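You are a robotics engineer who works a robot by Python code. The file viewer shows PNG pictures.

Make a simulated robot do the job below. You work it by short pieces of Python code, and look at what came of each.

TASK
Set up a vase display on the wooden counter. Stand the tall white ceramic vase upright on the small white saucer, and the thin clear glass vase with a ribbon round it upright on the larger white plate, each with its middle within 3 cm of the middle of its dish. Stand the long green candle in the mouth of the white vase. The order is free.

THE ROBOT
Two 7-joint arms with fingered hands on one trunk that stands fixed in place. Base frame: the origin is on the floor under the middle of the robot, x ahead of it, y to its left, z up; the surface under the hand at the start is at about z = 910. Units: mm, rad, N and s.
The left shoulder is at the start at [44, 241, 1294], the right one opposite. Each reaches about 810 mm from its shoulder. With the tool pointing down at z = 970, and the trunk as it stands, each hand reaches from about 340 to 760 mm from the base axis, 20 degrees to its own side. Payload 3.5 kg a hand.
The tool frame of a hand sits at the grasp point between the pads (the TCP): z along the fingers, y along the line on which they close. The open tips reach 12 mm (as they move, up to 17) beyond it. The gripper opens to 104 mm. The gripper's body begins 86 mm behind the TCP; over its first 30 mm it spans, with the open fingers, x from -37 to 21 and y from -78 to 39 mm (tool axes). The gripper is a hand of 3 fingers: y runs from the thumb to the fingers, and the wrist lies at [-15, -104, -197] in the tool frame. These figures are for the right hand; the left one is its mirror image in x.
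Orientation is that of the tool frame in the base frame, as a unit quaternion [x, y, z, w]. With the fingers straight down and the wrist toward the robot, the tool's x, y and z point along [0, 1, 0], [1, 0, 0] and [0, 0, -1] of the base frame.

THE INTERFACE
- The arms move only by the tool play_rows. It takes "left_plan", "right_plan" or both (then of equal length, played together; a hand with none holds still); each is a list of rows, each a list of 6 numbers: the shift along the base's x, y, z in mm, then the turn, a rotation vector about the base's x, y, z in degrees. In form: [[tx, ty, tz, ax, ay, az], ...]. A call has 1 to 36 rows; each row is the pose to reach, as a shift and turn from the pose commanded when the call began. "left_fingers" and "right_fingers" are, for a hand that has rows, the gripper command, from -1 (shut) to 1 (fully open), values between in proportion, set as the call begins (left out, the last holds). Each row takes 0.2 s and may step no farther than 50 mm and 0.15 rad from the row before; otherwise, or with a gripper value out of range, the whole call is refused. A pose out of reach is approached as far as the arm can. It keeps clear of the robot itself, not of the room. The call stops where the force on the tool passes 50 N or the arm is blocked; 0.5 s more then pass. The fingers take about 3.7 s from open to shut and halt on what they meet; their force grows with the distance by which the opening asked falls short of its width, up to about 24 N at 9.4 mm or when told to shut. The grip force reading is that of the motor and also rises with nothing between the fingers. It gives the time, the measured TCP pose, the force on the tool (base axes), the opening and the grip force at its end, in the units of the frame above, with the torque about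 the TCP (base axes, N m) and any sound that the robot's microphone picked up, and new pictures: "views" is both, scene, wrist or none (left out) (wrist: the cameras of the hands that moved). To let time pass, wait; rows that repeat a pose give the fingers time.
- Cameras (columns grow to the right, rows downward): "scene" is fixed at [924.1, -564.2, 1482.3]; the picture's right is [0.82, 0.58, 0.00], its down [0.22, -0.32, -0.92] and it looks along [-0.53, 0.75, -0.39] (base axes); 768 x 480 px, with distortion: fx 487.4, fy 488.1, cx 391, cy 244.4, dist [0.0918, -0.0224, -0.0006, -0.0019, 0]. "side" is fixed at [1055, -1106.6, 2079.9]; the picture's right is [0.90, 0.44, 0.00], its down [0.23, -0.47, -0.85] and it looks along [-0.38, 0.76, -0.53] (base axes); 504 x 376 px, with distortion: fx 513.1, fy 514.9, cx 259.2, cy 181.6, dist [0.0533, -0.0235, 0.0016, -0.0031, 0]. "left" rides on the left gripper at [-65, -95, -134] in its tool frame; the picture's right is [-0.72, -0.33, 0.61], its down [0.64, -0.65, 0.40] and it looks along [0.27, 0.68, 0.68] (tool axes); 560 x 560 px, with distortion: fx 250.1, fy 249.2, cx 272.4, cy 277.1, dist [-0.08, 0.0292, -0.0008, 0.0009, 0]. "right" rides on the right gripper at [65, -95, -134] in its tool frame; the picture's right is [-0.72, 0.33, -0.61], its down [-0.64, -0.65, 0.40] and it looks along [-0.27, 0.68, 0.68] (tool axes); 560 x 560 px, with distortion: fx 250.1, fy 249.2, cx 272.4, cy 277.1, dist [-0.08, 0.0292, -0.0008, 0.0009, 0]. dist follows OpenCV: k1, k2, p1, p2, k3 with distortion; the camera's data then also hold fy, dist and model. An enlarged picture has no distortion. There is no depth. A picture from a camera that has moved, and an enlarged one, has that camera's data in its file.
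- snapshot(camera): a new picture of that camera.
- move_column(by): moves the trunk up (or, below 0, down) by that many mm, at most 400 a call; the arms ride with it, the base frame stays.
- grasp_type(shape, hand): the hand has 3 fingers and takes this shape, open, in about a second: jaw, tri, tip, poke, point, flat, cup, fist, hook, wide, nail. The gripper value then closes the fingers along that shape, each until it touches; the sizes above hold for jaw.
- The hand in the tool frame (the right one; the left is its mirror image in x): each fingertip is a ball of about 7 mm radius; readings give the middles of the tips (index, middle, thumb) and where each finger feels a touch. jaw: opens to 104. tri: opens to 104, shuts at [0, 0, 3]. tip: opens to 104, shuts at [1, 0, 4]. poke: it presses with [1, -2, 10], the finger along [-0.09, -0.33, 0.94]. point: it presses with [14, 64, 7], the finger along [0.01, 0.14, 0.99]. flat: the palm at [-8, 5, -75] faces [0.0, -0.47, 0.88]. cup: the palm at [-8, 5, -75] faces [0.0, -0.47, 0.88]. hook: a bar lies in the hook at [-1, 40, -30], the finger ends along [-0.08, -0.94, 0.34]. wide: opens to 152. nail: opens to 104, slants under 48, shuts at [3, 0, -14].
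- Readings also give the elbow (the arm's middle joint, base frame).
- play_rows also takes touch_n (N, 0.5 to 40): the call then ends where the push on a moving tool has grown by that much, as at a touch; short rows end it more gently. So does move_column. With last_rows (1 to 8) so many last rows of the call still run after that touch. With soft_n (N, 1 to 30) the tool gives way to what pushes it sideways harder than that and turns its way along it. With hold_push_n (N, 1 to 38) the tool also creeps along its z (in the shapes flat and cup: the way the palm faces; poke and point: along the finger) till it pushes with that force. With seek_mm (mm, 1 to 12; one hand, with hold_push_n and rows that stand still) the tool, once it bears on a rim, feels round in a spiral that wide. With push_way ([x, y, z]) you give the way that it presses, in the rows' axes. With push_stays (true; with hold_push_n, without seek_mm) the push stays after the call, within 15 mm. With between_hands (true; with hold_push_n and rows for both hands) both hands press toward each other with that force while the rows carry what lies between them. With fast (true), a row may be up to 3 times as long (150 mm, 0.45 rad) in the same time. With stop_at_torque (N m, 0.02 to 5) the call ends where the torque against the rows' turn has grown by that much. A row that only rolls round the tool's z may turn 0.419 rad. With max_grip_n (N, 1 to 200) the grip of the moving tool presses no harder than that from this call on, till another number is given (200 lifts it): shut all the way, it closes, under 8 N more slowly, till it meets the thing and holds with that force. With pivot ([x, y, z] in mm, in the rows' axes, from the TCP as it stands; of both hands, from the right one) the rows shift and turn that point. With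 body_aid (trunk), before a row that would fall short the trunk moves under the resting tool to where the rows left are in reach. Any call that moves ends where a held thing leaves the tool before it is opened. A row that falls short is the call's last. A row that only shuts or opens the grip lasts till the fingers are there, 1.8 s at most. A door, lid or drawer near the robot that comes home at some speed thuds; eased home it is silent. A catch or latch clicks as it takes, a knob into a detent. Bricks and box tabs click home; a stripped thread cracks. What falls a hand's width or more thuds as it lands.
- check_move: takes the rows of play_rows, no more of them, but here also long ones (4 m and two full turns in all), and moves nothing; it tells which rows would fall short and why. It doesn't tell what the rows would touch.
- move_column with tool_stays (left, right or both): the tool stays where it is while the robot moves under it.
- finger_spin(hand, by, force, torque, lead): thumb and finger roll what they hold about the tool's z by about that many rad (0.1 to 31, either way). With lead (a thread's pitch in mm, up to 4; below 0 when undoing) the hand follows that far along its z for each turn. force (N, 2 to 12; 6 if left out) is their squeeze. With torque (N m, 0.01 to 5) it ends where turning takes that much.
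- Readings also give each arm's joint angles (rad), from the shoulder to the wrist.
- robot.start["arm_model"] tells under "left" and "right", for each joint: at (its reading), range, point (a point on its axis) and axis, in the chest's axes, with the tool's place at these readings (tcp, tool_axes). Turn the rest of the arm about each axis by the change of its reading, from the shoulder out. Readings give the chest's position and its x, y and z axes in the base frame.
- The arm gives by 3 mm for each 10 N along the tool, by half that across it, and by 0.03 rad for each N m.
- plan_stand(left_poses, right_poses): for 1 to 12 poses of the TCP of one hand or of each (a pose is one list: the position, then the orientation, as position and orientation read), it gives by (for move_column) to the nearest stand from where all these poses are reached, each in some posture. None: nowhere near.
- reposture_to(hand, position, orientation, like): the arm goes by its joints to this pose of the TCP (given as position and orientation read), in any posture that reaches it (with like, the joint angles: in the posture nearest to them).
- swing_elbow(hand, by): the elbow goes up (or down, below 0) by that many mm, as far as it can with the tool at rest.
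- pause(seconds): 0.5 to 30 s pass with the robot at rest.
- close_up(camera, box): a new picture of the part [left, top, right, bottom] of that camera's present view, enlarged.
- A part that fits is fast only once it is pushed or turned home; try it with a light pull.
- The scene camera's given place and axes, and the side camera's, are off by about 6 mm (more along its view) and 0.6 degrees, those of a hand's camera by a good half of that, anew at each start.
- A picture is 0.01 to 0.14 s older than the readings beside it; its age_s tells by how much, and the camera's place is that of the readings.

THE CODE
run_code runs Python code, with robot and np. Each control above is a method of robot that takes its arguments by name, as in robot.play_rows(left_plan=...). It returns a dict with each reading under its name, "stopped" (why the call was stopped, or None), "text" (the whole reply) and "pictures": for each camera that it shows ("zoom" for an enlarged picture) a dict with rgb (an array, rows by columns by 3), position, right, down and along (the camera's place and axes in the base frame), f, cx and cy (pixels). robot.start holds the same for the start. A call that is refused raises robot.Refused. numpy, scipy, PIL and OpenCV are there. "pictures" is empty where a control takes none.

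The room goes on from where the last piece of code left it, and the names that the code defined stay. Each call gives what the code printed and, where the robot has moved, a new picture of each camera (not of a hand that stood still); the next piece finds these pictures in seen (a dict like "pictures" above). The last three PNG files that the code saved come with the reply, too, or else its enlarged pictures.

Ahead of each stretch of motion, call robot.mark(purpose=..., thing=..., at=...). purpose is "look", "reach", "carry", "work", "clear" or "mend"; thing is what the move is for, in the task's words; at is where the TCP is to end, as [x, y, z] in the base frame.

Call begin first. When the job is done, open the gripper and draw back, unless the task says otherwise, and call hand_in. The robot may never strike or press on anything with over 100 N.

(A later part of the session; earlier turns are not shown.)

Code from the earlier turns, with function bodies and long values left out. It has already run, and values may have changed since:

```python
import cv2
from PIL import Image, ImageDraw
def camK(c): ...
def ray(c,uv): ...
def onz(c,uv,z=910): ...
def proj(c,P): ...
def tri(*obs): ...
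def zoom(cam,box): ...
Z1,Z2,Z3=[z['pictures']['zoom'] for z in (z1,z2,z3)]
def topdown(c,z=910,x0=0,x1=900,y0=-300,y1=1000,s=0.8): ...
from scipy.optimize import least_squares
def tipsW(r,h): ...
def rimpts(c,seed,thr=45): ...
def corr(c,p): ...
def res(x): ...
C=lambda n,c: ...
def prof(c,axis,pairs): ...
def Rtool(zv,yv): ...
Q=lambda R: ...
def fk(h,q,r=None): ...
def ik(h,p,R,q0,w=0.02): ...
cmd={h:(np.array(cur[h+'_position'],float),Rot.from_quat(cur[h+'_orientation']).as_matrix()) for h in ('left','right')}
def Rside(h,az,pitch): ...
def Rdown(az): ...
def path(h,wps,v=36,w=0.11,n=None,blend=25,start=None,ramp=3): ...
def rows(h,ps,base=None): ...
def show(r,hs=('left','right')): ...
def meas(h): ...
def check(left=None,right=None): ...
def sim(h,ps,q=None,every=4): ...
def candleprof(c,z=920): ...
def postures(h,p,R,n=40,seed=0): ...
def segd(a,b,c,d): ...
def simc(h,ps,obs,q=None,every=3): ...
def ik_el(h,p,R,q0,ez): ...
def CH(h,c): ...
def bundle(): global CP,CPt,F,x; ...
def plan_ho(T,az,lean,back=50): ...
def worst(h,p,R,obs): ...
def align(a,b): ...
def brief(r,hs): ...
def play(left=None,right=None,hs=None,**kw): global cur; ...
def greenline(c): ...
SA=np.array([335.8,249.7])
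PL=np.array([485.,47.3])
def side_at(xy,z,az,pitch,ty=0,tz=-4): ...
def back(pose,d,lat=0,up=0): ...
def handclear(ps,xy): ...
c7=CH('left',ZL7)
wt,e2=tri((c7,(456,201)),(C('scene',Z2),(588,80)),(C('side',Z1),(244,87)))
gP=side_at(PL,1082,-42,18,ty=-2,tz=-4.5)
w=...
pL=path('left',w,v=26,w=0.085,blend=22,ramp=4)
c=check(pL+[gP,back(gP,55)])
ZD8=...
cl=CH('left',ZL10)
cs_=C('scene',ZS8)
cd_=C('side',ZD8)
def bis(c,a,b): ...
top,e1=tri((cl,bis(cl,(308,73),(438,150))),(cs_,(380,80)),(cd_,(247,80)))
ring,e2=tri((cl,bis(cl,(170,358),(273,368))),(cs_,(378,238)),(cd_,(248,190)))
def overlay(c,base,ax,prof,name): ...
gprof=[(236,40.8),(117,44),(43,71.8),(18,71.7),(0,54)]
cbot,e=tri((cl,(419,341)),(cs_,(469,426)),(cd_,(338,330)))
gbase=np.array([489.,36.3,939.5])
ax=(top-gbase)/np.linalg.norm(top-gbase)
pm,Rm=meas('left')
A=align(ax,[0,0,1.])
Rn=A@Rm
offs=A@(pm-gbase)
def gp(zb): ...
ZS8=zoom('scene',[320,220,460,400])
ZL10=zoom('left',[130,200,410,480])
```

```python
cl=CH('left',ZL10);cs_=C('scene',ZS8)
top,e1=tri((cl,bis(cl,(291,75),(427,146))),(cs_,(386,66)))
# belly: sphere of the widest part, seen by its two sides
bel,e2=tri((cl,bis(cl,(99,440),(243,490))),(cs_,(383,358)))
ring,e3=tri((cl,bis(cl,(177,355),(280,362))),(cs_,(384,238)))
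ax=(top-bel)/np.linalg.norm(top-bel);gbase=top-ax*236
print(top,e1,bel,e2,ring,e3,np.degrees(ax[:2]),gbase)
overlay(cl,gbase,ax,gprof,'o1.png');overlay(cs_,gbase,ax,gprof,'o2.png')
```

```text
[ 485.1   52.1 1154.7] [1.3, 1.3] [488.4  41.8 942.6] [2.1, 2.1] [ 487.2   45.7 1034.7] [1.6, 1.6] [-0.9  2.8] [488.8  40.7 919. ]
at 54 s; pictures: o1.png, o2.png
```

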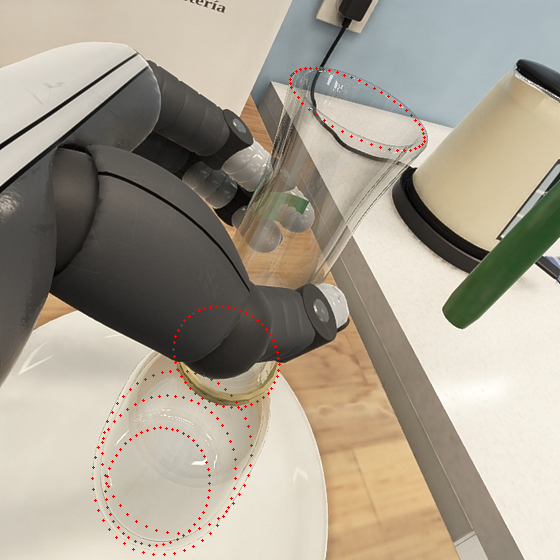

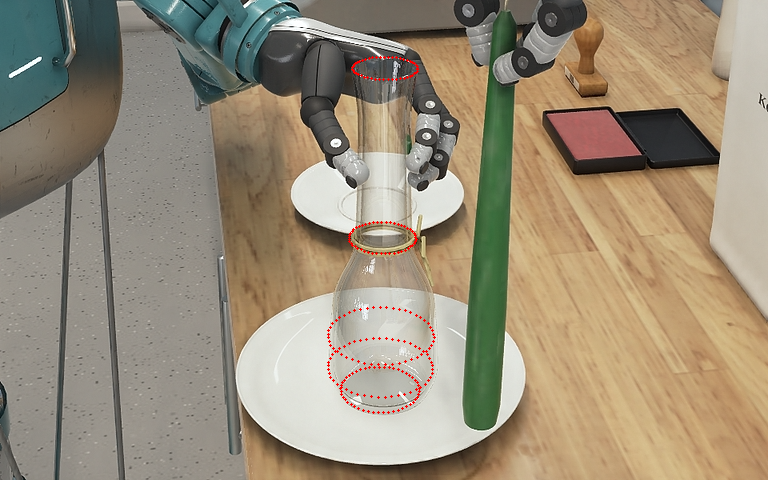

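```python
gbase=np.array([490.,42.,919]);ax=(top-gbase)/np.linalg.norm(top-gbase)
pm,Rm=meas('left');A=align(ax,[0,0,1.])
ps=(gbase+A@(pm-gbase)+[0,0,-1.9],A@Rm);print(ps[0]-pm)
r=play(path('left',[ps],n=3,ramp=1)+[ps])
if not r['stopped'] and r['left_ft_force'][2]>-1.6:
    robot.mark(purpose='clear',thing='clear glass vase',at=back(ps,55)[0].round().tolist())
    r=play([ps],left_fingers=0.3)
```

```text
[ 3.5 -7.3 -2.1]
clock: 55.3 | left_position: [497.9, 37.9, 1086.8] | left_orientation: [0.316, 0.787, -0.173, 0.5] | left_ft_force: [0.7, -0.1, -0.6] | left_torque: [0.04, -0.05, 0.04] | left_finger_gap: 25.4 | left_grip_force: 10.0 | left_fingertips: [[-5.8, 14.7, 4.1], [11.5, 18.1, 3.2], [-0.9, -22.1, 3.5]] | left_touch: [[-3.8, 12.4, -2.1], [12.2, 13.1, 3.5], [1.6, -19.1, -1.9]] | left_joint angles: [0.394, 0.22, -0.817, 2.168, -0.501, -1.36, 2.049] | left_elbow: [159.2, 286.3, 1017.1] | chest position: [24.9, -0.1, 1294.1]
   left cmd-meas [ 0.4 -0.5 -0.5] [-0.2 -0.2 -0.1]
clock: 56.9 | left_position: [498.3, 38.9, 1086.4] | left_orientation: [0.316, 0.787, -0.174, 0.5] | left_ft_force: [0.5, -0.2, 0.1] | left_mean force: [0.32, -0.01, 0.32] | left_torque: [-0.01, 0.0, -0.02] | left_finger_gap: 66.8 | left_grip_force: 0.1 | left_fingertips: [[-6.2, 39.8, 3.9], [10.8, 39.9, 4.7], [-0.7, -42.4, 2.7]] | left_joint angles: [0.393, 0.22, -0.817, 2.166, -0.499, -1.356, 2.049] | left_elbow: [159.2, 286.3, 1017.1] | chest position: [24.6, -0.1, 1294.2]
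   left cmd-meas [ 0.  -1.5 -0.1] [-0.1 -0.2 -0. ]
at 57 s; pictures: scene, left, side
```

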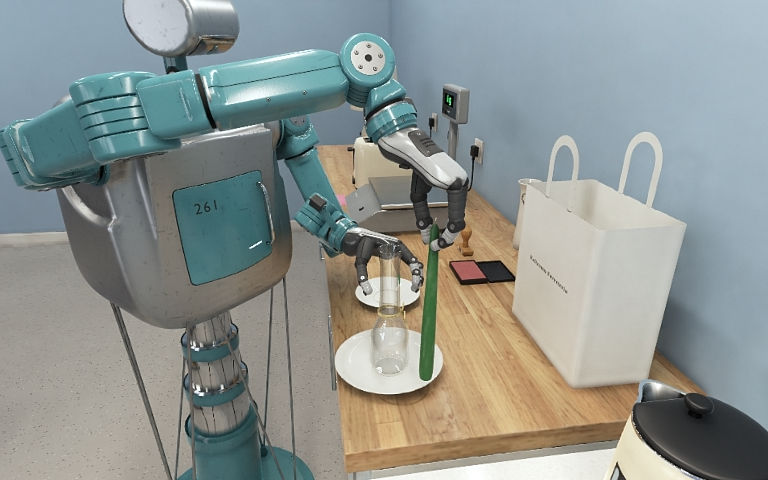

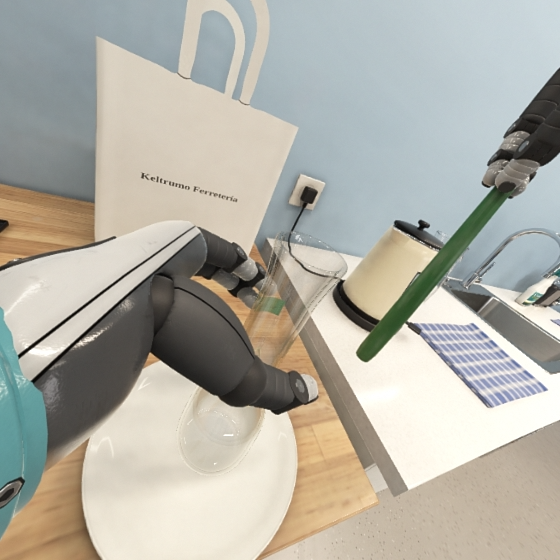

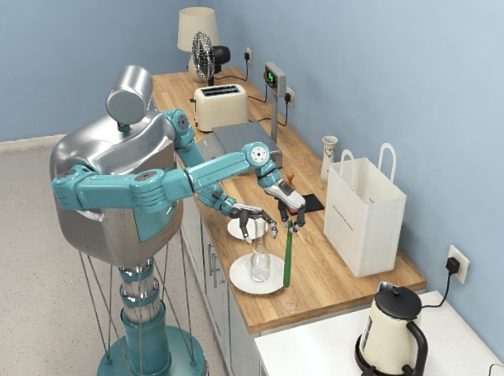

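```python
G1=np.array([490.,42.]);W0=wt[:2].copy()
oS=(np.array([358,598,910.]),np.array([358,598,985.]));oG1=(np.r_[G1,915],np.r_[G1,1154])
for az,pt in ((35,2),(35,6),(28,3)):
    gW=side_at(W0,1058,az,pt,ty=-1.5,tz=-4);gS=side_at(SA,1066,-80,pt,ty=-1.5,tz=-4)
    w=[back(cmd['left'],68),(np.array([440.,230,1082]),Rside('left',-14,17)),(np.array([425.,520,1068]),Rside('left',22,8)),back(gW,62,8)]
    pL=path('left',w,blend=18,v=36)
    w2=[gW,back(gW,0,0,25),(np.array([455.,600,1110]),Rside('left',5,pt)),(np.array([400.,400,1112]),Rside('left',-50,pt)),back(gS,0,0,40),gS,back(gS,70)]
    print(az,pt,len(pL),handclear(pL,G1),handclear(pL,W0),robot.check_move(left_plan=rows('left',pL+w2))['text'].split('\n')[0][:260])
    if pt==2:
        q=simc('left',pL,[oS,oG1],every=4);simc('left',path('left',w2,start=pL[-1],blend=8),[oS,oG1],q=q,every=4)
```

```text
35 2 23 57.03492016053471 74.51695869043853 every row is in reach
3 [ 447.3   98.9 1085.8] e0 elb [ 105.  338. 1012.] wr [ 236.  132. 1150.] [0.21, 0.39, -0.77, 2.41, -0.56, -1.38, 2.1] [[364, 364, 510], [483, 270, 188]]
7 [ 440.4  220.8 1082.2] e0 elb [  52.  361. 1015.] wr [ 227.  173. 1127.] [0.01, 0.47, -0.6, 2.44, -0.81, -1.42, 2.38] [[388, 387, 467], [504, 294, 216]]
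11 [ 433.4  357.6 1075.8] e0 elb [  18.  401. 1037.] wr [ 241.  247. 1104.] [-0.14, 0.59, -0.31, 2.37, -0.83, -1.42, 2.62] [[397, 367, 385], [507, 322, 275]]
15 [ 426.3  496.1 1069.1] e0 elb [  10.  420. 1052.] wr [ 274.  333. 1084.] [-0.19, 0.64, -0.04, 2.16, -0.79, -1.39, 2.82] [[396, 295, 286], [507, 363, 356]]
19 [ 431.3  634.5 1061. ] e0 elb [  36.  435. 1061.] wr [ 315.  443. 1059.] [-0.09, 0.69, 0.12, 1.77, -0.79, -1.23, 3.0] [[369, 177, 174], [507, 438, 438]]
22 [ 434.1  686.4 1057.9] e0 elb [  61.  418. 1048.] wr [ 332.  487. 1050.] [0.02, 0.61, 0.24, 1.57, -0.89, -1.07, 3.0] [[353, 131, 130], [507, 473, 473]]
3 [ 479.7  725.5 1081. ] e0 elb [ 118.  420. 1060.] wr [ 375.  528. 1073.] [0.26, 0.61, 0.26, 1.34, -0.9, -0.91, 2.93] [[308, 114, 114], [498, 492, 499]]
7 [ 459.1  620.6 1105.6] e0 elb [   8.  439. 1067.] wr [ 282.  484. 1098.] [-0.21, 0.68, 0.38, 1.86, -0.58, -0.75, 2.82] [[393, 177, 177], [507, 488, 485]]
11 [ 434.9  526.8 1110.7] e0 elb [ -62.  451. 1103.] wr [ 217.  478. 1103.] [-0.56, 0.73, 0.51, 2.06, -0.46, -0.38, 2.87] [[460, 220, 220], [507, 514, 476]]
15 [ 410.   436.2 1111.6] e0 elb [ -86.  461. 1132.] wr [ 191.  483. 1104.] [-0.73, 0.77, 0.58, 2.09, -0.43, 0.05, 2.9] [[487, 234, 234], [507, 533, 474]]
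19 [ 369.   323.1 1108.9] e0 elb [ -85.  473. 1148.] wr [ 191.  458. 1101.] [-0.79, 0.83, 0.51, 2.16, -0.44, 0.36, 2.89] [[488, 247, 247], [507, 512, 447]]
23 [ 335.1  262.4 1065.9] e0 elb [ -70.  471. 1133.] wr [ 198.  439. 1058.] [-0.69, 0.84, 0.3, 2.08, -0.48, 0.57, 2.78] [[470, 237, 237], [507, 493, 430]]
26 [ 325.8  315.  1065.9] e0 elb [ -77.  474. 1143.] wr [ 189.  491. 1058.] [-0.75, 0.84, 0.43, 1.95, -0.42, 0.75, 2.79] [[479, 213, 213], [507, 541, 477]]
35 6 23 57.0349170668572 74.22880476171535 every row is in reach
28 3 23 57.03167827391156 72.36426208886381 every row is in reach
at 57 s; pictures: scene, side
```

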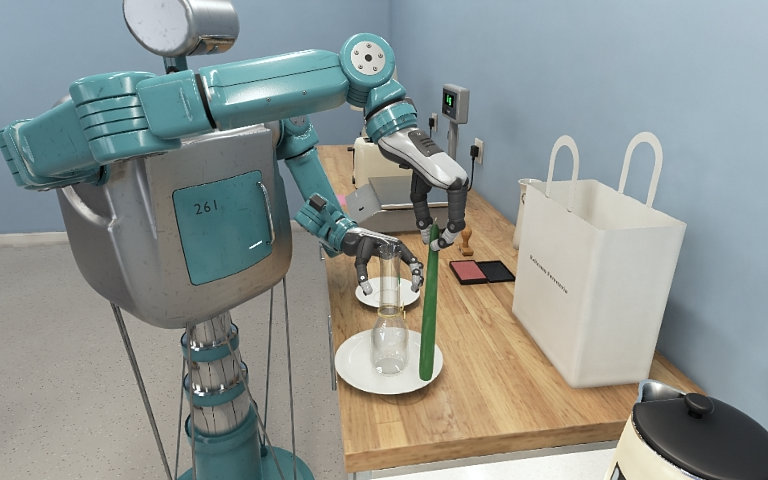

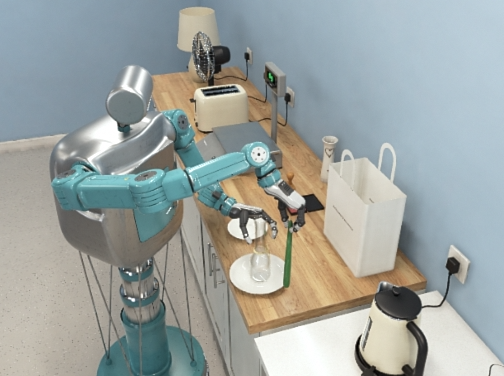

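```python
gW=side_at(W0,1060,35,2,ty=-1.5,tz=-4)
w=[back(cmd['left'],70),(np.array([440.,230,1082]),Rside('left',-14,17)),(np.array([425.,520,1072]),Rside('left',22,8)),back(gW,58,8)]
pL=path('left',w,blend=16,v=34,ramp=4);print(len(pL),handclear(pL,G1))
c=check(pL+[gW])
if 'every row is in reach' in c['text']:
    robot.mark(purpose='reach',thing='tall white ceramic vase',at=gW[0].round().tolist())
    r=play(pL,left_fingers=0.8,hs=['left','right'])
    ZL11=zoom('left',[140,200,420,480]);ZS11=zoom('scene',[440,160,560,270])
```

```text
25 57.18005504297323
every row is in reach
left fingertips at the last pose, as now bent (base frame): [[460.0, 764.0, 1066.0], [460.0, 763.0, 1049.0], [506.0, 696.0, 1060.0]]
clock: 62.4 | left_position: [435.7, 687.8, 1060.8] | left_orientation: [-0.214, 0.688, 0.209, 0.661] | left_ft_force: [-0.3, -0.7, -0.1] | left_torque: [-0.01, -0.02, 0.05] | left_finger_gap: 93.5 | left_grip_force: 0.2 | left_fingertips: [[-5.4, 54.1, 3.9], [10.7, 52.6, 3.6], [-0.1, -55.7, 2.7]] | left_joint angles: [0.126, 0.377, 0.461, 1.569, -1.021, -0.845, 2.798] | left_elbow: [87.1, 360.4, 1017.3] | right_position: [628.4, -50.8, 1234.8] | right_orientation: [0.738, 0.675, 0.002, -0.001] | right_ft_force: [-1.6, -0.5, -1.3] | right_torque: [0.01, -0.01, -0.03] | right_finger_gap: 3.2 | right_grip_force: 6.0 | right_fingertips: [[7.3, 7.3, 3.4], [-11.1, 9.9, 4.4], [0.6, -9.8, 2.5]] | right_touch: [[2.3, 3.8, 3.5], [-7.3, 6.4, 2.5], [-1.4, -4.3, 3.3]] | right_joint angles: [1.93, 0.15, -1.593, 1.044, -1.871, 1.374, -2.129] | right_elbow: [335.0, -259.9, 1377.1] | chest position: [24.5, -0.1, 1294.5]
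   left cmd-meas [ 1.7  0.9 -0.9] [-0.1 -0.3  0.2]
at 62 s; pictures: scene, left, side, 205_zoom.png, 206_zoom.png
```

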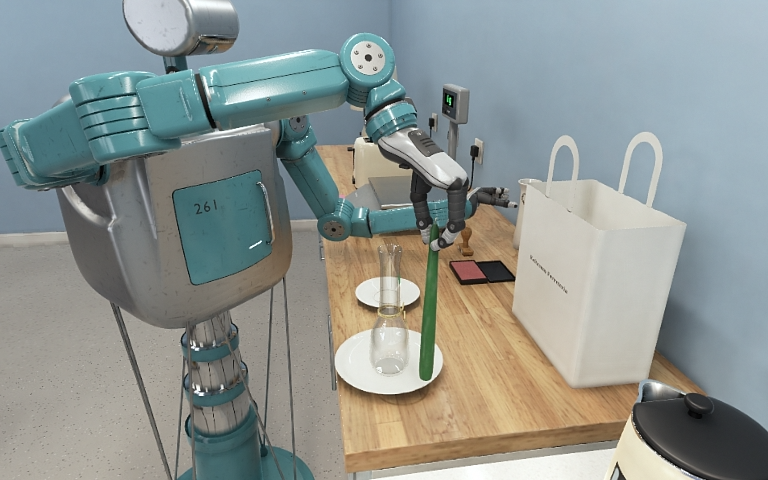

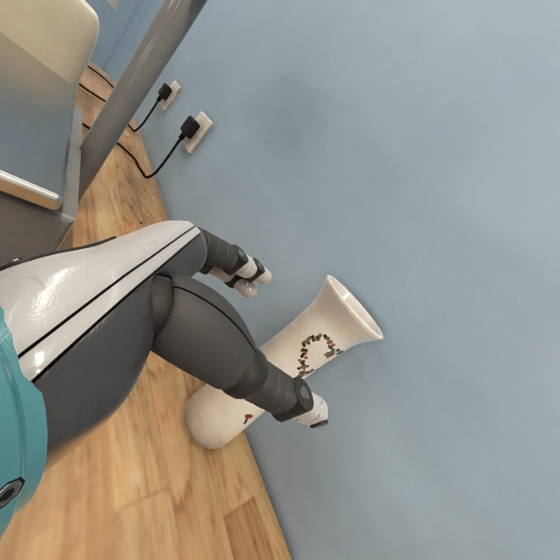

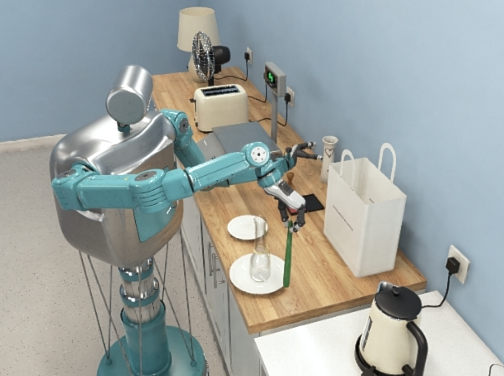

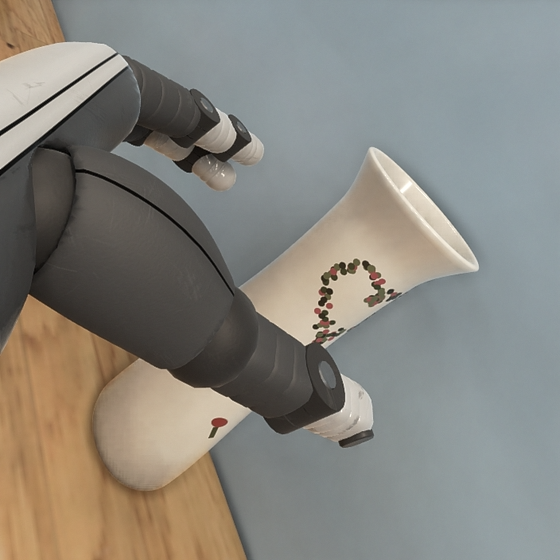

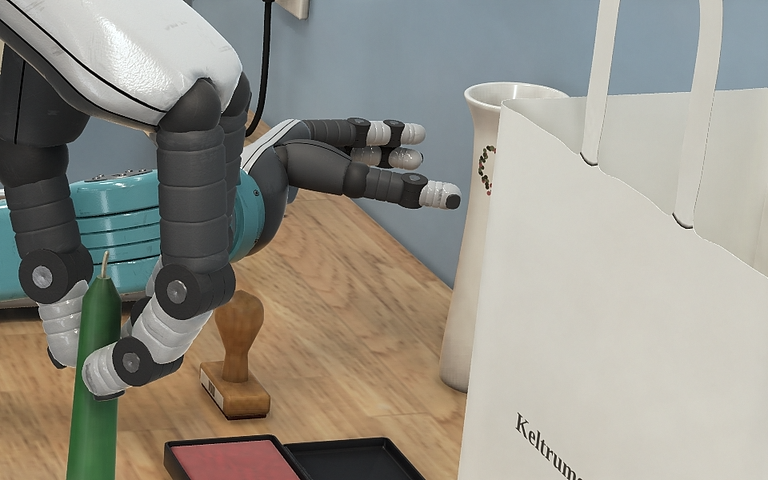

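```python
cl=CH('left',ZL11)
wt2,e=tri((cl,bis(cl,(371,148),(478,270))),(C('scene',ZS11),(517,95)),(c7,(456,201)),(C('side',Z1),(244,87)));print(wt2,e)
wprof=[(196.5,65),(179,51.4),(163,46.1),(131,44.6),(94,47.8),(15,62),(0,54)]
overlay(cl,wt2-[0,0,196.5],np.array([0,0,1.]),wprof,'o1.png')
if np.linalg.norm(wt2[:2]-W0)<5:
    W0=wt2[:2].copy();gW=side_at(W0,1060,35,2,ty=-1.5,tz=-4)
    r=play(path('left',[gW],v=14,ramp=2),left_fingers=0.4)
    if not r['stopped']: r=play([gW]*3,left_fingers=-1,max_grip_n=12)
    ZL12=zoom('left',[140,200,420,480])
```

```text
[ 477.7  726.5 1106.3] [1.0, 0.4, 1.1, 0.2]
clock: 64.3 | left_position: [480.4, 730.2, 1060.2] | left_orientation: [-0.214, 0.688, 0.209, 0.661] | left_ft_force: [-0.3, 0.0, -0.6] | left_torque: [-0.01, 0.0, -0.03] | left_finger_gap: 72.5 | left_grip_force: 0.1 | left_fingertips: [[-6.0, 42.8, 4.3], [10.3, 43.5, 3.9], [0.3, -43.4, 3.2]] | left_joint angles: [0.326, 0.466, 0.422, 1.255, -1.098, -0.754, 2.902] | left_elbow: [136.4, 384.4, 1045.4] | chest position: [24.5, -0.1, 1294.5]
   left cmd-meas [-0.2 -0.2 -0.3] [-0.1 -0.3  0.2]
clock: 66.6 | left_position: [480.1, 730.2, 1060.1] | left_orientation: [-0.214, 0.689, 0.209, 0.66] | left_ft_force: [0.1, 1.1, 0.2] | left_mean force: [-0.14, 0.27, -0.06] | left_torque: [0.02, 0.0, -0.01] | left_finger_gap: 36.4 | left_grip_force: 12.5 | left_fingertips: [[-6.6, 23.0, 4.0], [11.1, 23.4, 4.4], [0.5, -29.5, 2.8]] | left_touch: [[-6.5, 18.5, 2.8], [10.9, 17.6, 2.8], [0.9, -26.1, -1.5]] | left_joint angles: [0.326, 0.466, 0.424, 1.257, -1.098, -0.754, 2.901] | left_elbow: [138.5, 387.1, 1045.9] | chest position: [24.5, -0.1, 1294.5]
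   left cmd-meas [ 0.1 -0.2 -0.2] [-0.1 -0.5  0.2]
at 67 s; pictures: scene, left, side, o1.png
```

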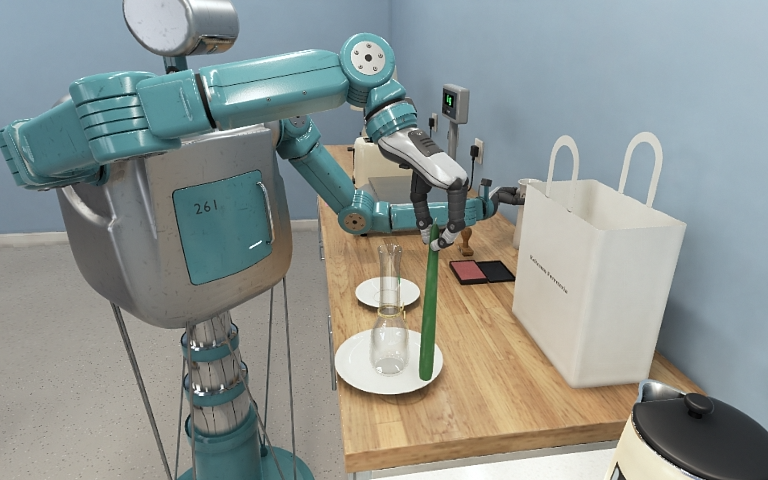

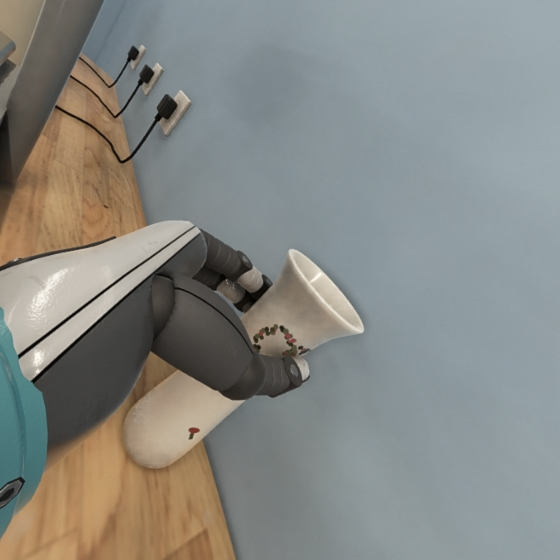

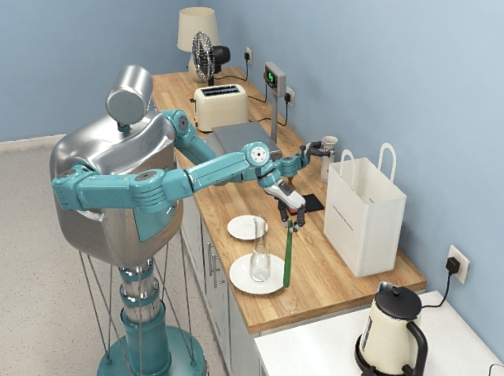

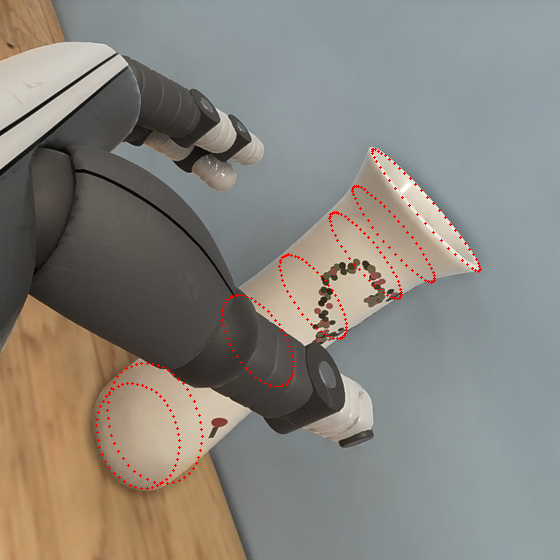

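```python
gS=side_at(SA,1060,-75,2,ty=-3,tz=-4)
robot.mark(purpose='carry',thing='tall white ceramic vase',at=(gS[0]+[0,0,6]).round().tolist())
r=play(path('left',[(gW[0]+[0,0,8],gW[1]),(gW[0]+[-4,-6,22],gW[1])],v=6,ramp=2,blend=3))
ZL13=zoom('left',[140,200,420,480])
Image.fromarray(np.hstack([ZL12['rgb'],ZL13['rgb']])).save('cmp.png')
```

```text
clock: 68.1 | left_position: [476.0, 724.4, 1082.5] | left_orientation: [-0.215, 0.689, 0.208, 0.661] | left_ft_force: [-0.2, -0.8, -2.6] | left_torque: [0.03, 0.0, 0.02] | left_finger_gap: 36.2 | left_grip_force: 11.8 | left_fingertips: [[-5.4, 23.1, 4.2], [12.1, 23.5, 4.1], [0.5, -29.1, 3.1]] | left_touch: [[-5.2, 17.9, 3.6], [11.1, 17.6, 3.6], [1.0, -24.8, -1.2]] | left_joint angles: [0.311, 0.457, 0.443, 1.361, -1.014, -0.789, 2.779] | left_elbow: [135.7, 386.4, 1041.6] | chest position: [24.7, 0.2, 1294.5]
   left cmd-meas [ 0.2 -0.4 -0.6] [ 0.1 -0.4  0.2]
at 68 s; pictures: scene, left, side, cmp.png
```

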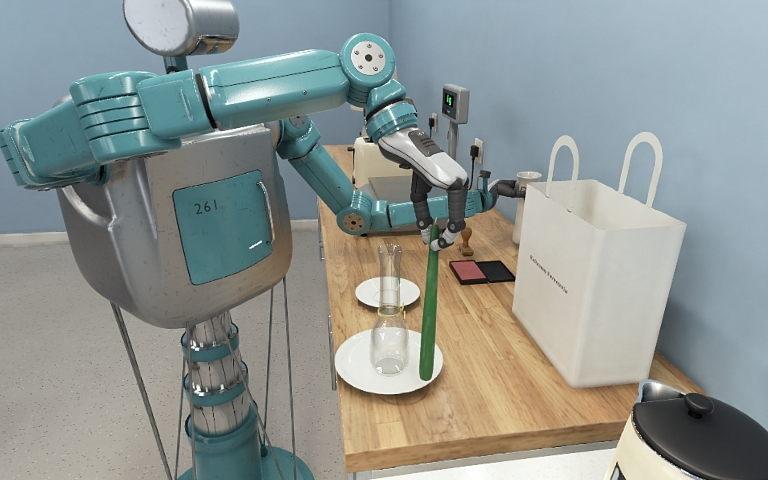

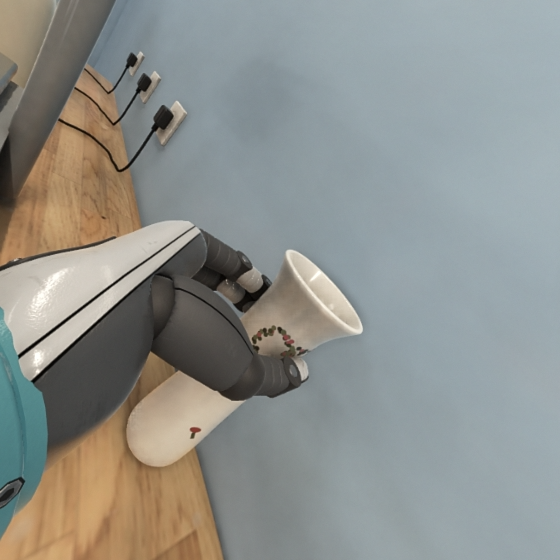

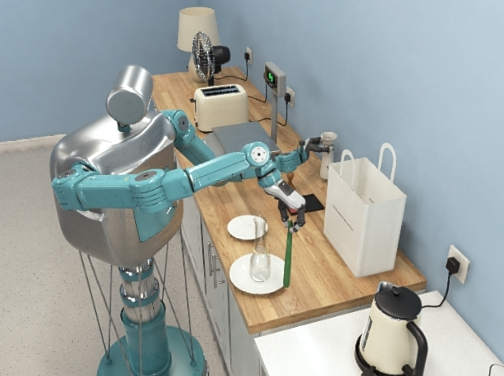

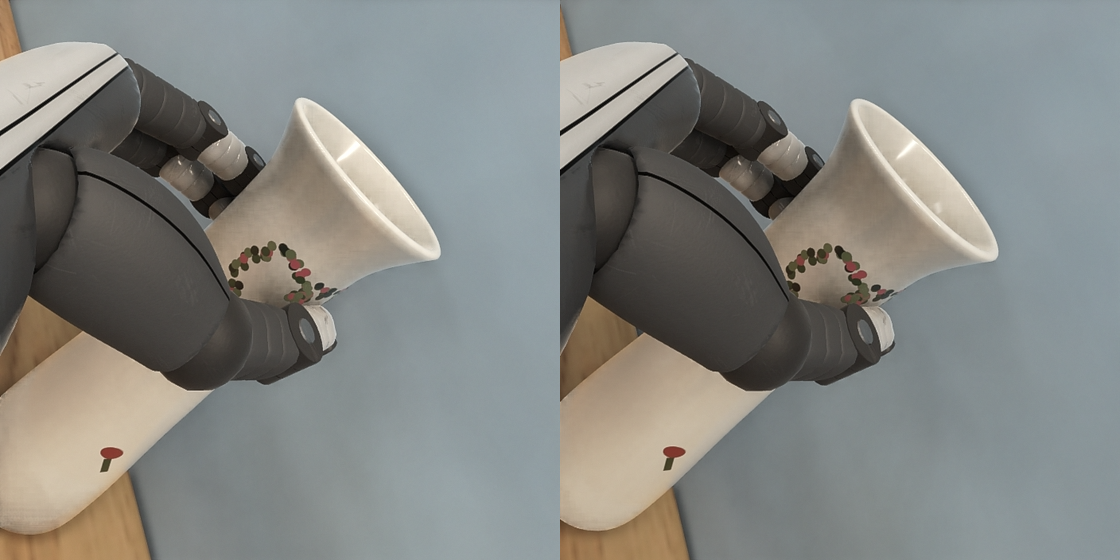

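```python
gS=side_at(SA,1060,-75,3,ty=-3,tz=-4)
w=[(np.array([468.,690,1108]),Rside('left',30,2)),(np.array([456.,580,1114]),Rside('left',2,3)),(np.array([385.,370,1112]),Rside('left',-52,3)),back(gS,25,0,42),back(gS,0,0,26)]
pL=path('left',w,v=27,w=0.095,blend=18,ramp=4);print(len(pL),[(round(np.linalg.norm(p[:2]-SA)),round(p[2]-150)) for p,R in pL[-9:]])
c=check(pL+[gS,back(gS,90,0,10)])
if 'every row is in reach' in c['text']:
    r=play(pL,hs=['left','right'])
    ZS14=zoom('scene',[325,175,455,320]);ZD14=zoom('side',[205,160,290,245]);ZL14=zoom('left',[90,200,400,510])
```

```text
27 [(139, 962), (115, 961), (91, 958), (66, 956), (41, 953), (21, 948), (8, 942), (3, 937), (5, 936)]
every row is in reach
left fingertips at the last pose, as now bent (base frame): [[339.0, 335.0, 1075.0], [339.0, 336.0, 1058.0], [289.0, 323.0, 1069.0]]
clock: 73.8 | left_position: [338.9, 245.1, 1086.8] | left_orientation: [0.441, 0.576, -0.419, 0.547] | left_ft_force: [-0.5, -0.3, -2.5] | left_torque: [-0.01, -0.03, 0.0] | left_finger_gap: 36.6 | left_grip_force: 12.1 | left_fingertips: [[-4.4, 21.5, 4.1], [11.5, 24.2, 4.0], [1.0, -30.4, 3.1]] | left_touch: [[-5.1, 18.0, 2.9], [11.2, 17.7, 1.7], [-0.2, -25.7, -1.5]] | left_joint angles: [-0.803, 0.944, 0.295, 2.234, -0.168, 0.33, 2.503] | left_elbow: [-70.0, 489.4, 1164.0] | right_position: [628.6, -50.7, 1234.7] | right_orientation: [0.738, 0.675, 0.002, -0.001] | right_ft_force: [0.3, -0.7, -0.5] | right_torque: [0.0, 0.06, -0.01] | right_finger_gap: 3.2 | right_grip_force: 6.2 | right_fingertips: [[5.9, 6.4, 3.4], [-11.1, 9.9, 4.4], [0.6, -9.8, 2.5]] | right_touch: [[1.1, 4.5, 4.0], [-8.5, 5.7, 4.3], [-1.2, -4.5, 3.3]] | right_joint angles: [1.932, 0.15, -1.593, 1.044, -1.871, 1.374, -2.129] | right_elbow: [335.0, -259.9, 1377.1]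 | chest position: [24.8, -0.0, 1294.1]
   left cmd-meas [ 0.8  1.5 -1. ] [ 0.1  0.  -0.1]
at 74 s; pictures: scene, left, side, 217_zoom.png, 218_zoom.png, 219_zoom.png
```

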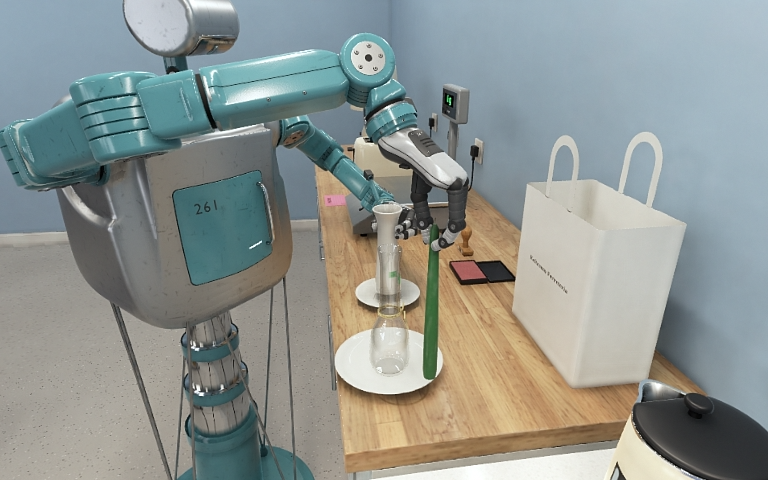

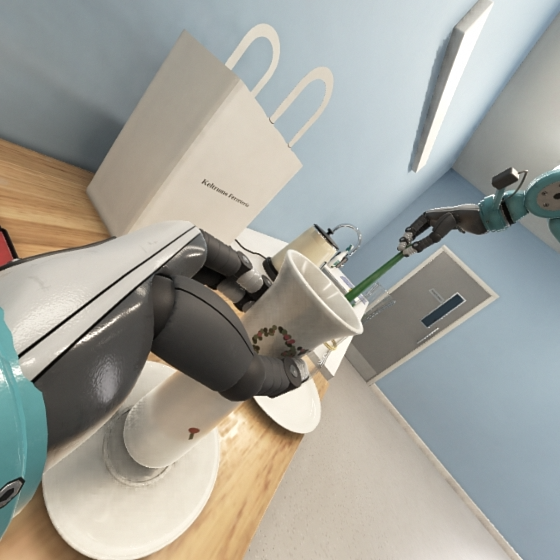

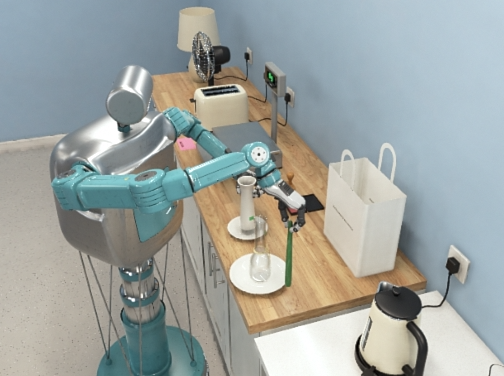

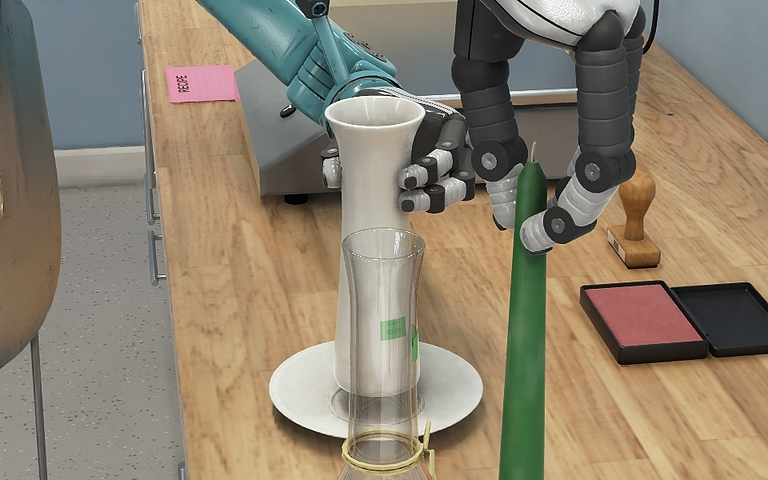

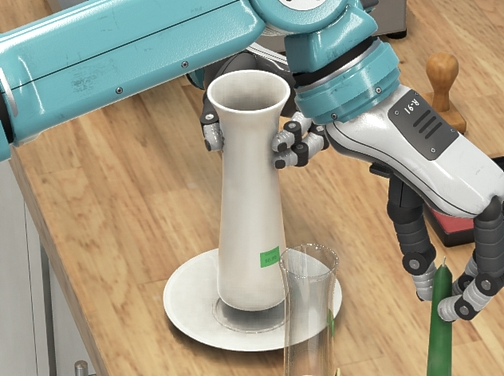

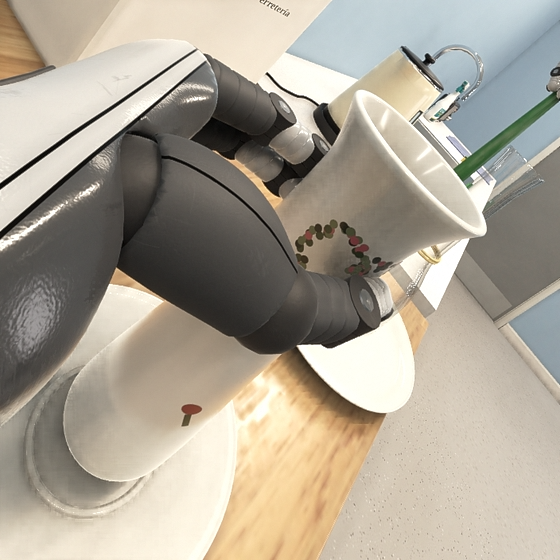

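```python
cl=CH('left',ZL14);cs_=C('scene',ZS14);cd_=C('side',ZD14)
top,e1=tri((cl,bis(cl,(358,91),(485,233))),(cs_,(375,112)),(cd_,(249,90)))
print(top,e1)
# fit the foot: centre such that the foot circle meets the outline seen by the three cameras
obs=[(cl,(64,425)),(cl,(75,458)),(cl,(100,478)),(cl,(130,480)),(cs_,(378,398)),(cd_,(252,311)),(cd_,(230,305))]
def f(b):
    ax=np.r_[top[:2]-b[:2],194];ax/=np.linalg.norm(ax);c0=top-ax*194;o_=[]
    for c,uv in obs:
        o,v=ray(c,uv);p=o+v*((c0-o)@ax)/(v@ax);o_.append(np.linalg.norm(p-c0)-b[2])
    return o_
s=least_squares(f,[336,250,30]);print(s.x,s.fun)
ax=np.r_[top[:2]-s.x[:2],194];ax/=np.linalg.norm(ax);wbase=top-ax*196.5;print(np.degrees(ax[:2]),wbase)
print('saucer ring',[np.linalg.norm(onz(cl,p,917.5)[:2]-SA) for p in [(28,440),(45,495),(90,515),(130,503),(60,378)]])
if np.abs(np.degrees(ax[:2])).max()<3.5 and np.linalg.norm(wbase[:2]-SA)<10:
    pm,Rm=meas('left');A=align(ax,[0,0,1.]);Rn=A@Rm;offs=A@(pm-wbase)
    def wp(zb): return np.r_[SA,zb]+offs,Rn
    r=play(path('left',[wp(924)],n=3,ramp=1.2))
    r=play([wp(z) for z in np.arange(922,907,-2.)],touch_n=2.6,hs=['left','right'])
    ZS15=zoom('scene',[325,175,455,320]);ZD15=zoom('side',[205,160,290,245]);ZL15=zoom('left',[90,200,400,510])
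```

```text
[ 335.5  250.5 1133.3] [0.7, 0.0, 0.7]
[339.1 249.1  30.3] [-0.5  0.1  0.4  0.4  0.9 -0.2 -1. ]
[-1.1  0.4] [339.1 249.1 936.8]
saucer ring [np.float64(33.40887393821404), np.float64(32.411899865527474), np.float64(32.68159221252235), np.float64(34.42711784185606), np.float64(35.17690042441144)]
clock: 74.8 | left_position: [339.6, 244.4, 1074.5] | left_orientation: [0.439, 0.582, -0.418, 0.542] | left_ft_force: [0.2, 0.5, -3.0] | left_torque: [0.01, -0.03, 0.0] | left_finger_gap: 36.6 | left_grip_force: 12.5 | left_fingertips: [[-4.4, 21.5, 4.1], [11.5, 24.2, 4.0], [1.0, -30.4, 3.1]] | left_touch: [[-5.8, 18.0, 3.6], [10.5, 18.2, 2.2], [-0.1, -26.2, -2.0]] | left_joint angles: [-0.787, 0.941, 0.257, 2.217, -0.173, 0.326, 2.487] | left_elbow: [-68.8, 488.8, 1158.4] | chest position: [24.8, -0.1, 1294.1]
   left cmd-meas [-1.2  0.2 -0.6] [-0.1  0.3 -0.3]
clock: 76.7 | left_position: [338.3, 243.6, 1064.8] | left_orientation: [0.44, 0.581, -0.419, 0.541] | left_ft_force: [0.3, 0.4, -0.1] | left_torque: [0.01, -0.07, 0.02] | left_finger_gap: 36.7 | left_grip_force: 12.1 | left_fingertips: [[-6.1, 22.6, 3.5], [11.5, 24.2, 4.0], [-0.8, -30.4, 3.0]] | left_touch: [[-6.0, 17.8, 2.5], [10.8, 19.0, 2.2], [-1.1, -26.2, -1.2]] | left_joint angles: [-0.771, 0.925, 0.229, 2.192, -0.178, 0.344, 2.468] | left_elbow: [-69.6, 484.2, 1155.7] | right_position: [628.4, -50.8, 1234.7] | right_orientation: [0.738, 0.675, 0.002, -0.001] | right_ft_force: [0.3, -1.0, -0.7] | right_torque: [-0.01, 0.01, -0.01] | right_finger_gap: 3.0 | right_grip_force: 5.7 | right_fingertips: [[5.9, 6.4, 3.4], [-11.9, 9.7, 4.0], [0.6, -9.8, 2.5]] | right_touch: [[0.8, 5.1, 4.2], [-9.4, 5.8, 4.2], [-1.8, -3.7, 2.8]] | right_joint angles: [1.932, 0.15, -1.593, 1.044, -1.871, 1.374, -2.129] | right_elbow: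 [335.0, -259.9, 1377.1] | chest position: [24.6, -0.1, 1294.1] | stopped in row 7 (left hand): the force on the tool changed by as much as was asked; the commanded pose now lies on the row's line, as far along as the tool got
   left cmd-meas [0. 0. 0.] [0. 0. 0.]
at 77 s; pictures: scene, left, side, 223_zoom.png, 224_zoom.png, 225_zoom.png
```

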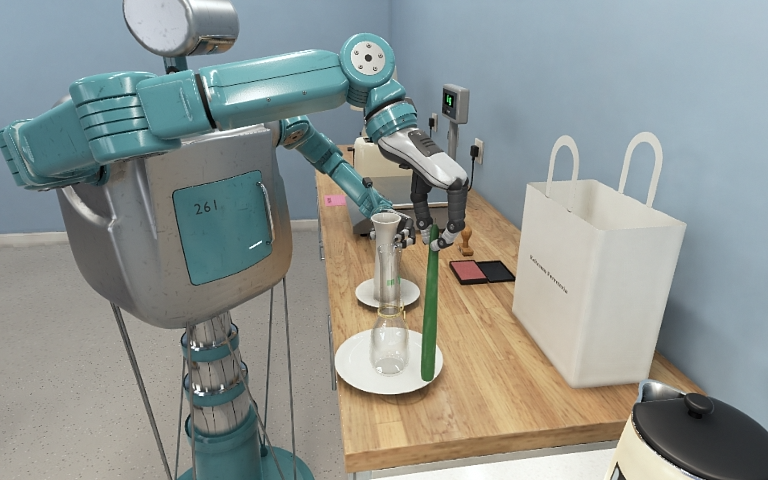

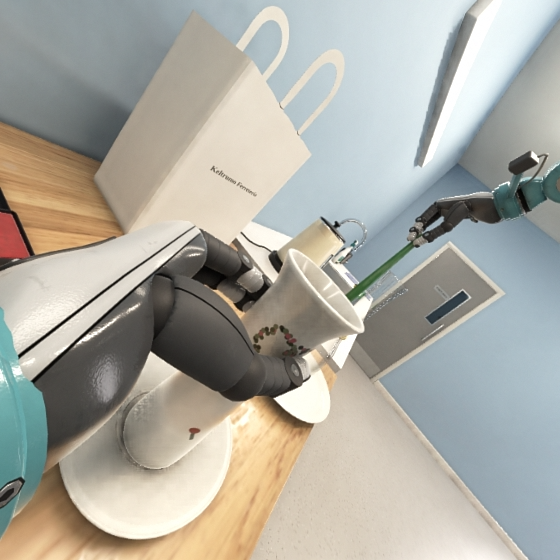

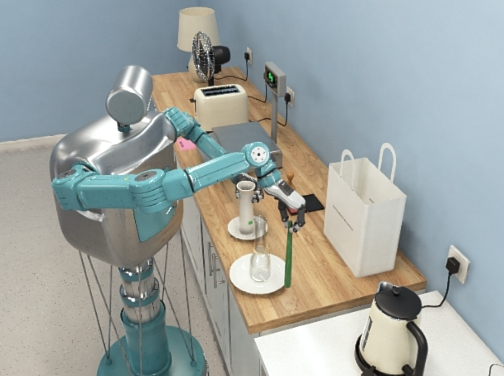

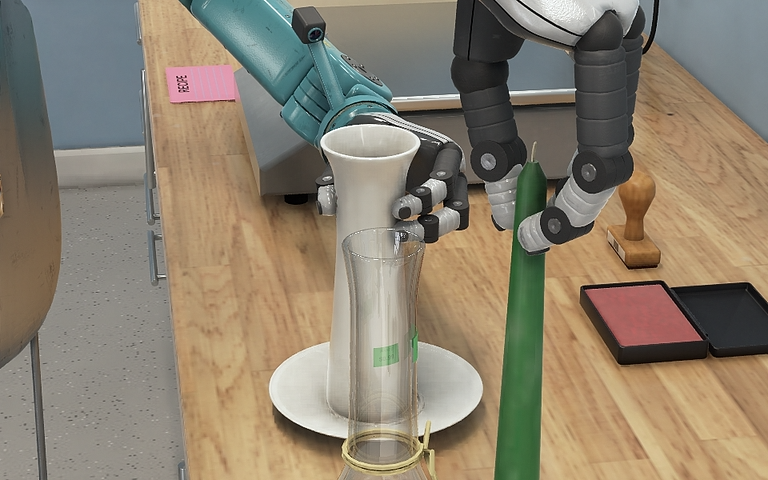

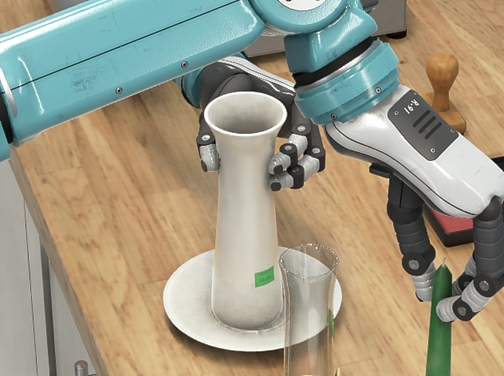

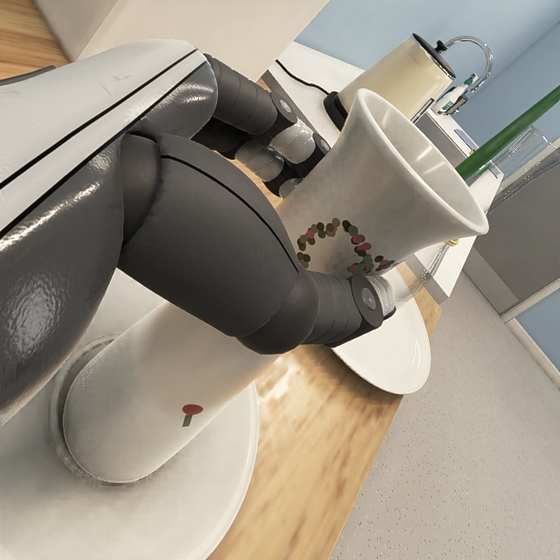

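```python
pb=back(cmd['left'],95,0,25)
robot.mark(purpose='clear',thing='tall white ceramic vase',at=pb[0].round().tolist())
r=play([cmd['left']],left_fingers=0.55)
W1=np.array([335.,248.5])
wR=[(np.array([578.,105,1255]),Rdown(22)),(np.array([470.,195,1325]),Rdown(42)),(np.array([385.,238,1362]),Rdown(54)),(np.r_[W1+[-3,2],1360],Rdown(58))]
pR=path('right',wR,v=21,w=0.07,blend=30,ramp=5)
print(len(pR),min(np.linalg.norm(p[:2]-G1) for p,R in pR),[(round(np.linalg.norm(p[:2]-W1)),round(p[2]-221)) for p,R in pR[-10:]])
pL=path('left',[back(cmd['left'],55,0,3),pb],n=9,ramp=3,blend=12);pL+=pL[-1:]*(len(pR)-9)
c=check(pL+pL[-1:]*2,pR+[(pR[-1][0]-[0,0,120],Rdown(58)),(pR[-1][0]-[0,0,230],Rdown(58))])
```

```text
clock: 78.2 | left_position: [338.6, 245.4, 1066.0] | left_orientation: [0.439, 0.582, -0.419, 0.541] | left_ft_force: [0.7, -0.3, -0.5] | left_mean force: [0.01, -0.04, 0.04] | left_torque: [-0.02, 0.0, 0.0] | left_finger_gap: 82.0 | left_grip_force: 0.0 | left_fingertips: [[-5.8, 46.7, 4.7], [11.1, 46.8, 4.3], [-0.1, -49.0, 2.7]] | left_joint angles: [-0.77, 0.929, 0.229, 2.19, -0.176, 0.344, 2.47] | left_elbow: [-69.1, 486.1, 1156.1] | chest position: [24.7, -0.1, 1294.1]
   left cmd-meas [-0.3 -1.8 -1.2] [ 0.  -0.1 -0.1]
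28 101.80729224796089 [(125, 1111), (106, 1119), (87, 1126), (67, 1132), (48, 1137), (29, 1139), (15, 1139), (5, 1139), (2, 1139), (4, 1139)]
every row is in reach
left fingertips at the last pose, as now bent (base frame): [[360.0, 344.0, 1095.0], [359.0, 345.0, 1078.0], [267.0, 320.0, 1091.0]]
right fingertips at the last pose, as now bent (base frame): [[331.0, 258.0, 1126.0], [348.0, 251.0, 1125.0], [327.0, 241.0, 1126.0]]
at 78 s; pictures: scene, left, side
```

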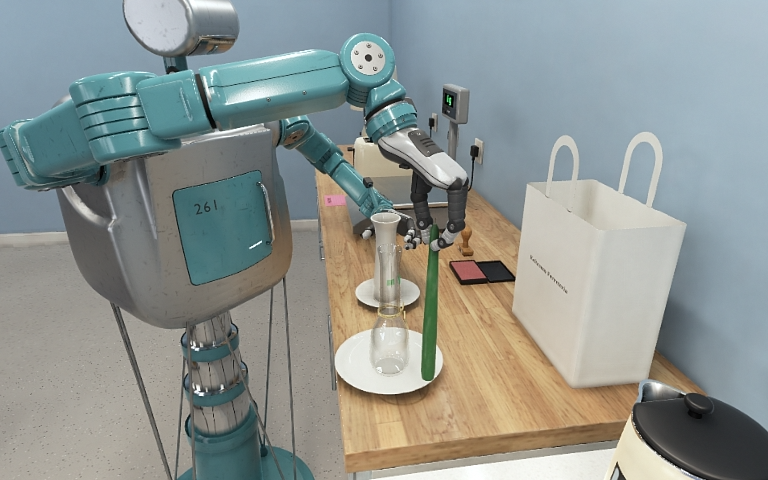

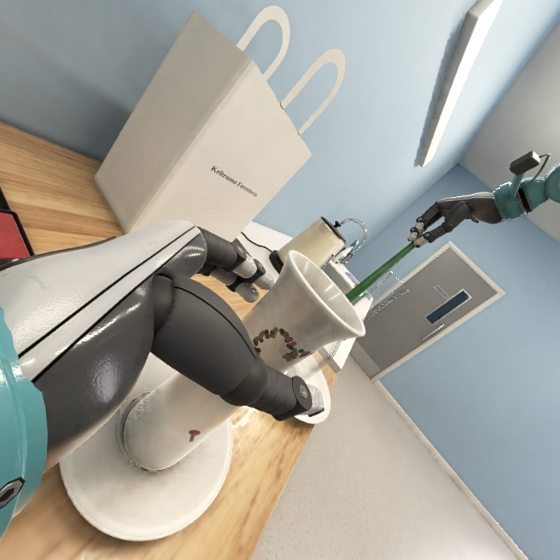

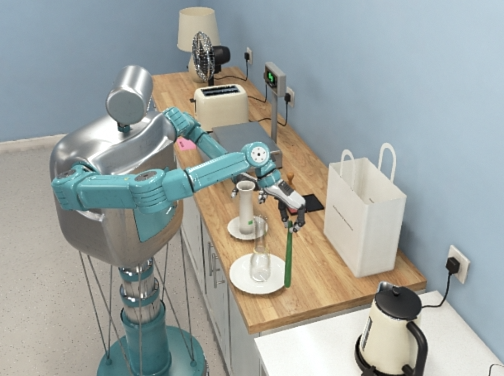

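```python
robot.mark(purpose='carry',thing='long green candle',at=[333,250,1140])
r=play(pL,pR)
ZS16=zoom('scene',[335,150,435,240]);ZL16=zoom('left',[290,220,470,400]);ZR16=zoom('right',[90,290,250,450])
```

```text
clock: 84.1 | left_position: [313.3, 336.7, 1089.2] | left_orientation: [0.439, 0.582, -0.419, 0.541] | left_ft_force: [0.8, 0.4, 0.4] | left_torque: [-0.01, 0.02, -0.02] | left_finger_gap: 81.5 | left_grip_force: 0.1 | left_fingertips: [[-5.8, 46.7, 4.7], [11.1, 46.8, 4.3], [0.1, -47.6, 3.3]] | left_joint angles: [-1.068, 0.942, 0.621, 2.053, -0.103, 0.648, 2.559] | left_elbow: [-93.2, 495.3, 1202.3] | right_position: [332.3, 249.5, 1359.1] | right_orientation: [0.277, 0.961, 0.002, -0.002] | right_ft_force: [-0.3, -0.4, -1.0] | right_torque: [-0.01, 0.01, 0.02] | right_finger_gap: 3.6 | right_grip_force: 6.0 | right_fingertips: [[5.9, 6.4, 3.4], [-11.9, 9.7, 4.0], [-0.6, -10.6, 3.3]] | right_touch: [[1.0, 5.3, 2.8], [-9.2, 5.8, 4.7], [-2.0, -3.6, 3.1]] | right_joint angles: [2.41, -0.333, -1.501, 1.035, -1.127, 1.171, -2.651] | right_elbow: [240.3, -114.3, 1490.1] | chest position: [24.7, -0.0, 1293.9]
   left cmd-meas [ 0.2 -1.4  0.6] [ 0.  -0.1 -0.1]
   right cmd-meas [-0.3  1.   0.9] [-0.3 -0.2  0.2]
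at 84 s; pictures: scene, right, left, side, 231_zoom.png, 232_zoom.png, 233_zoom.png
```

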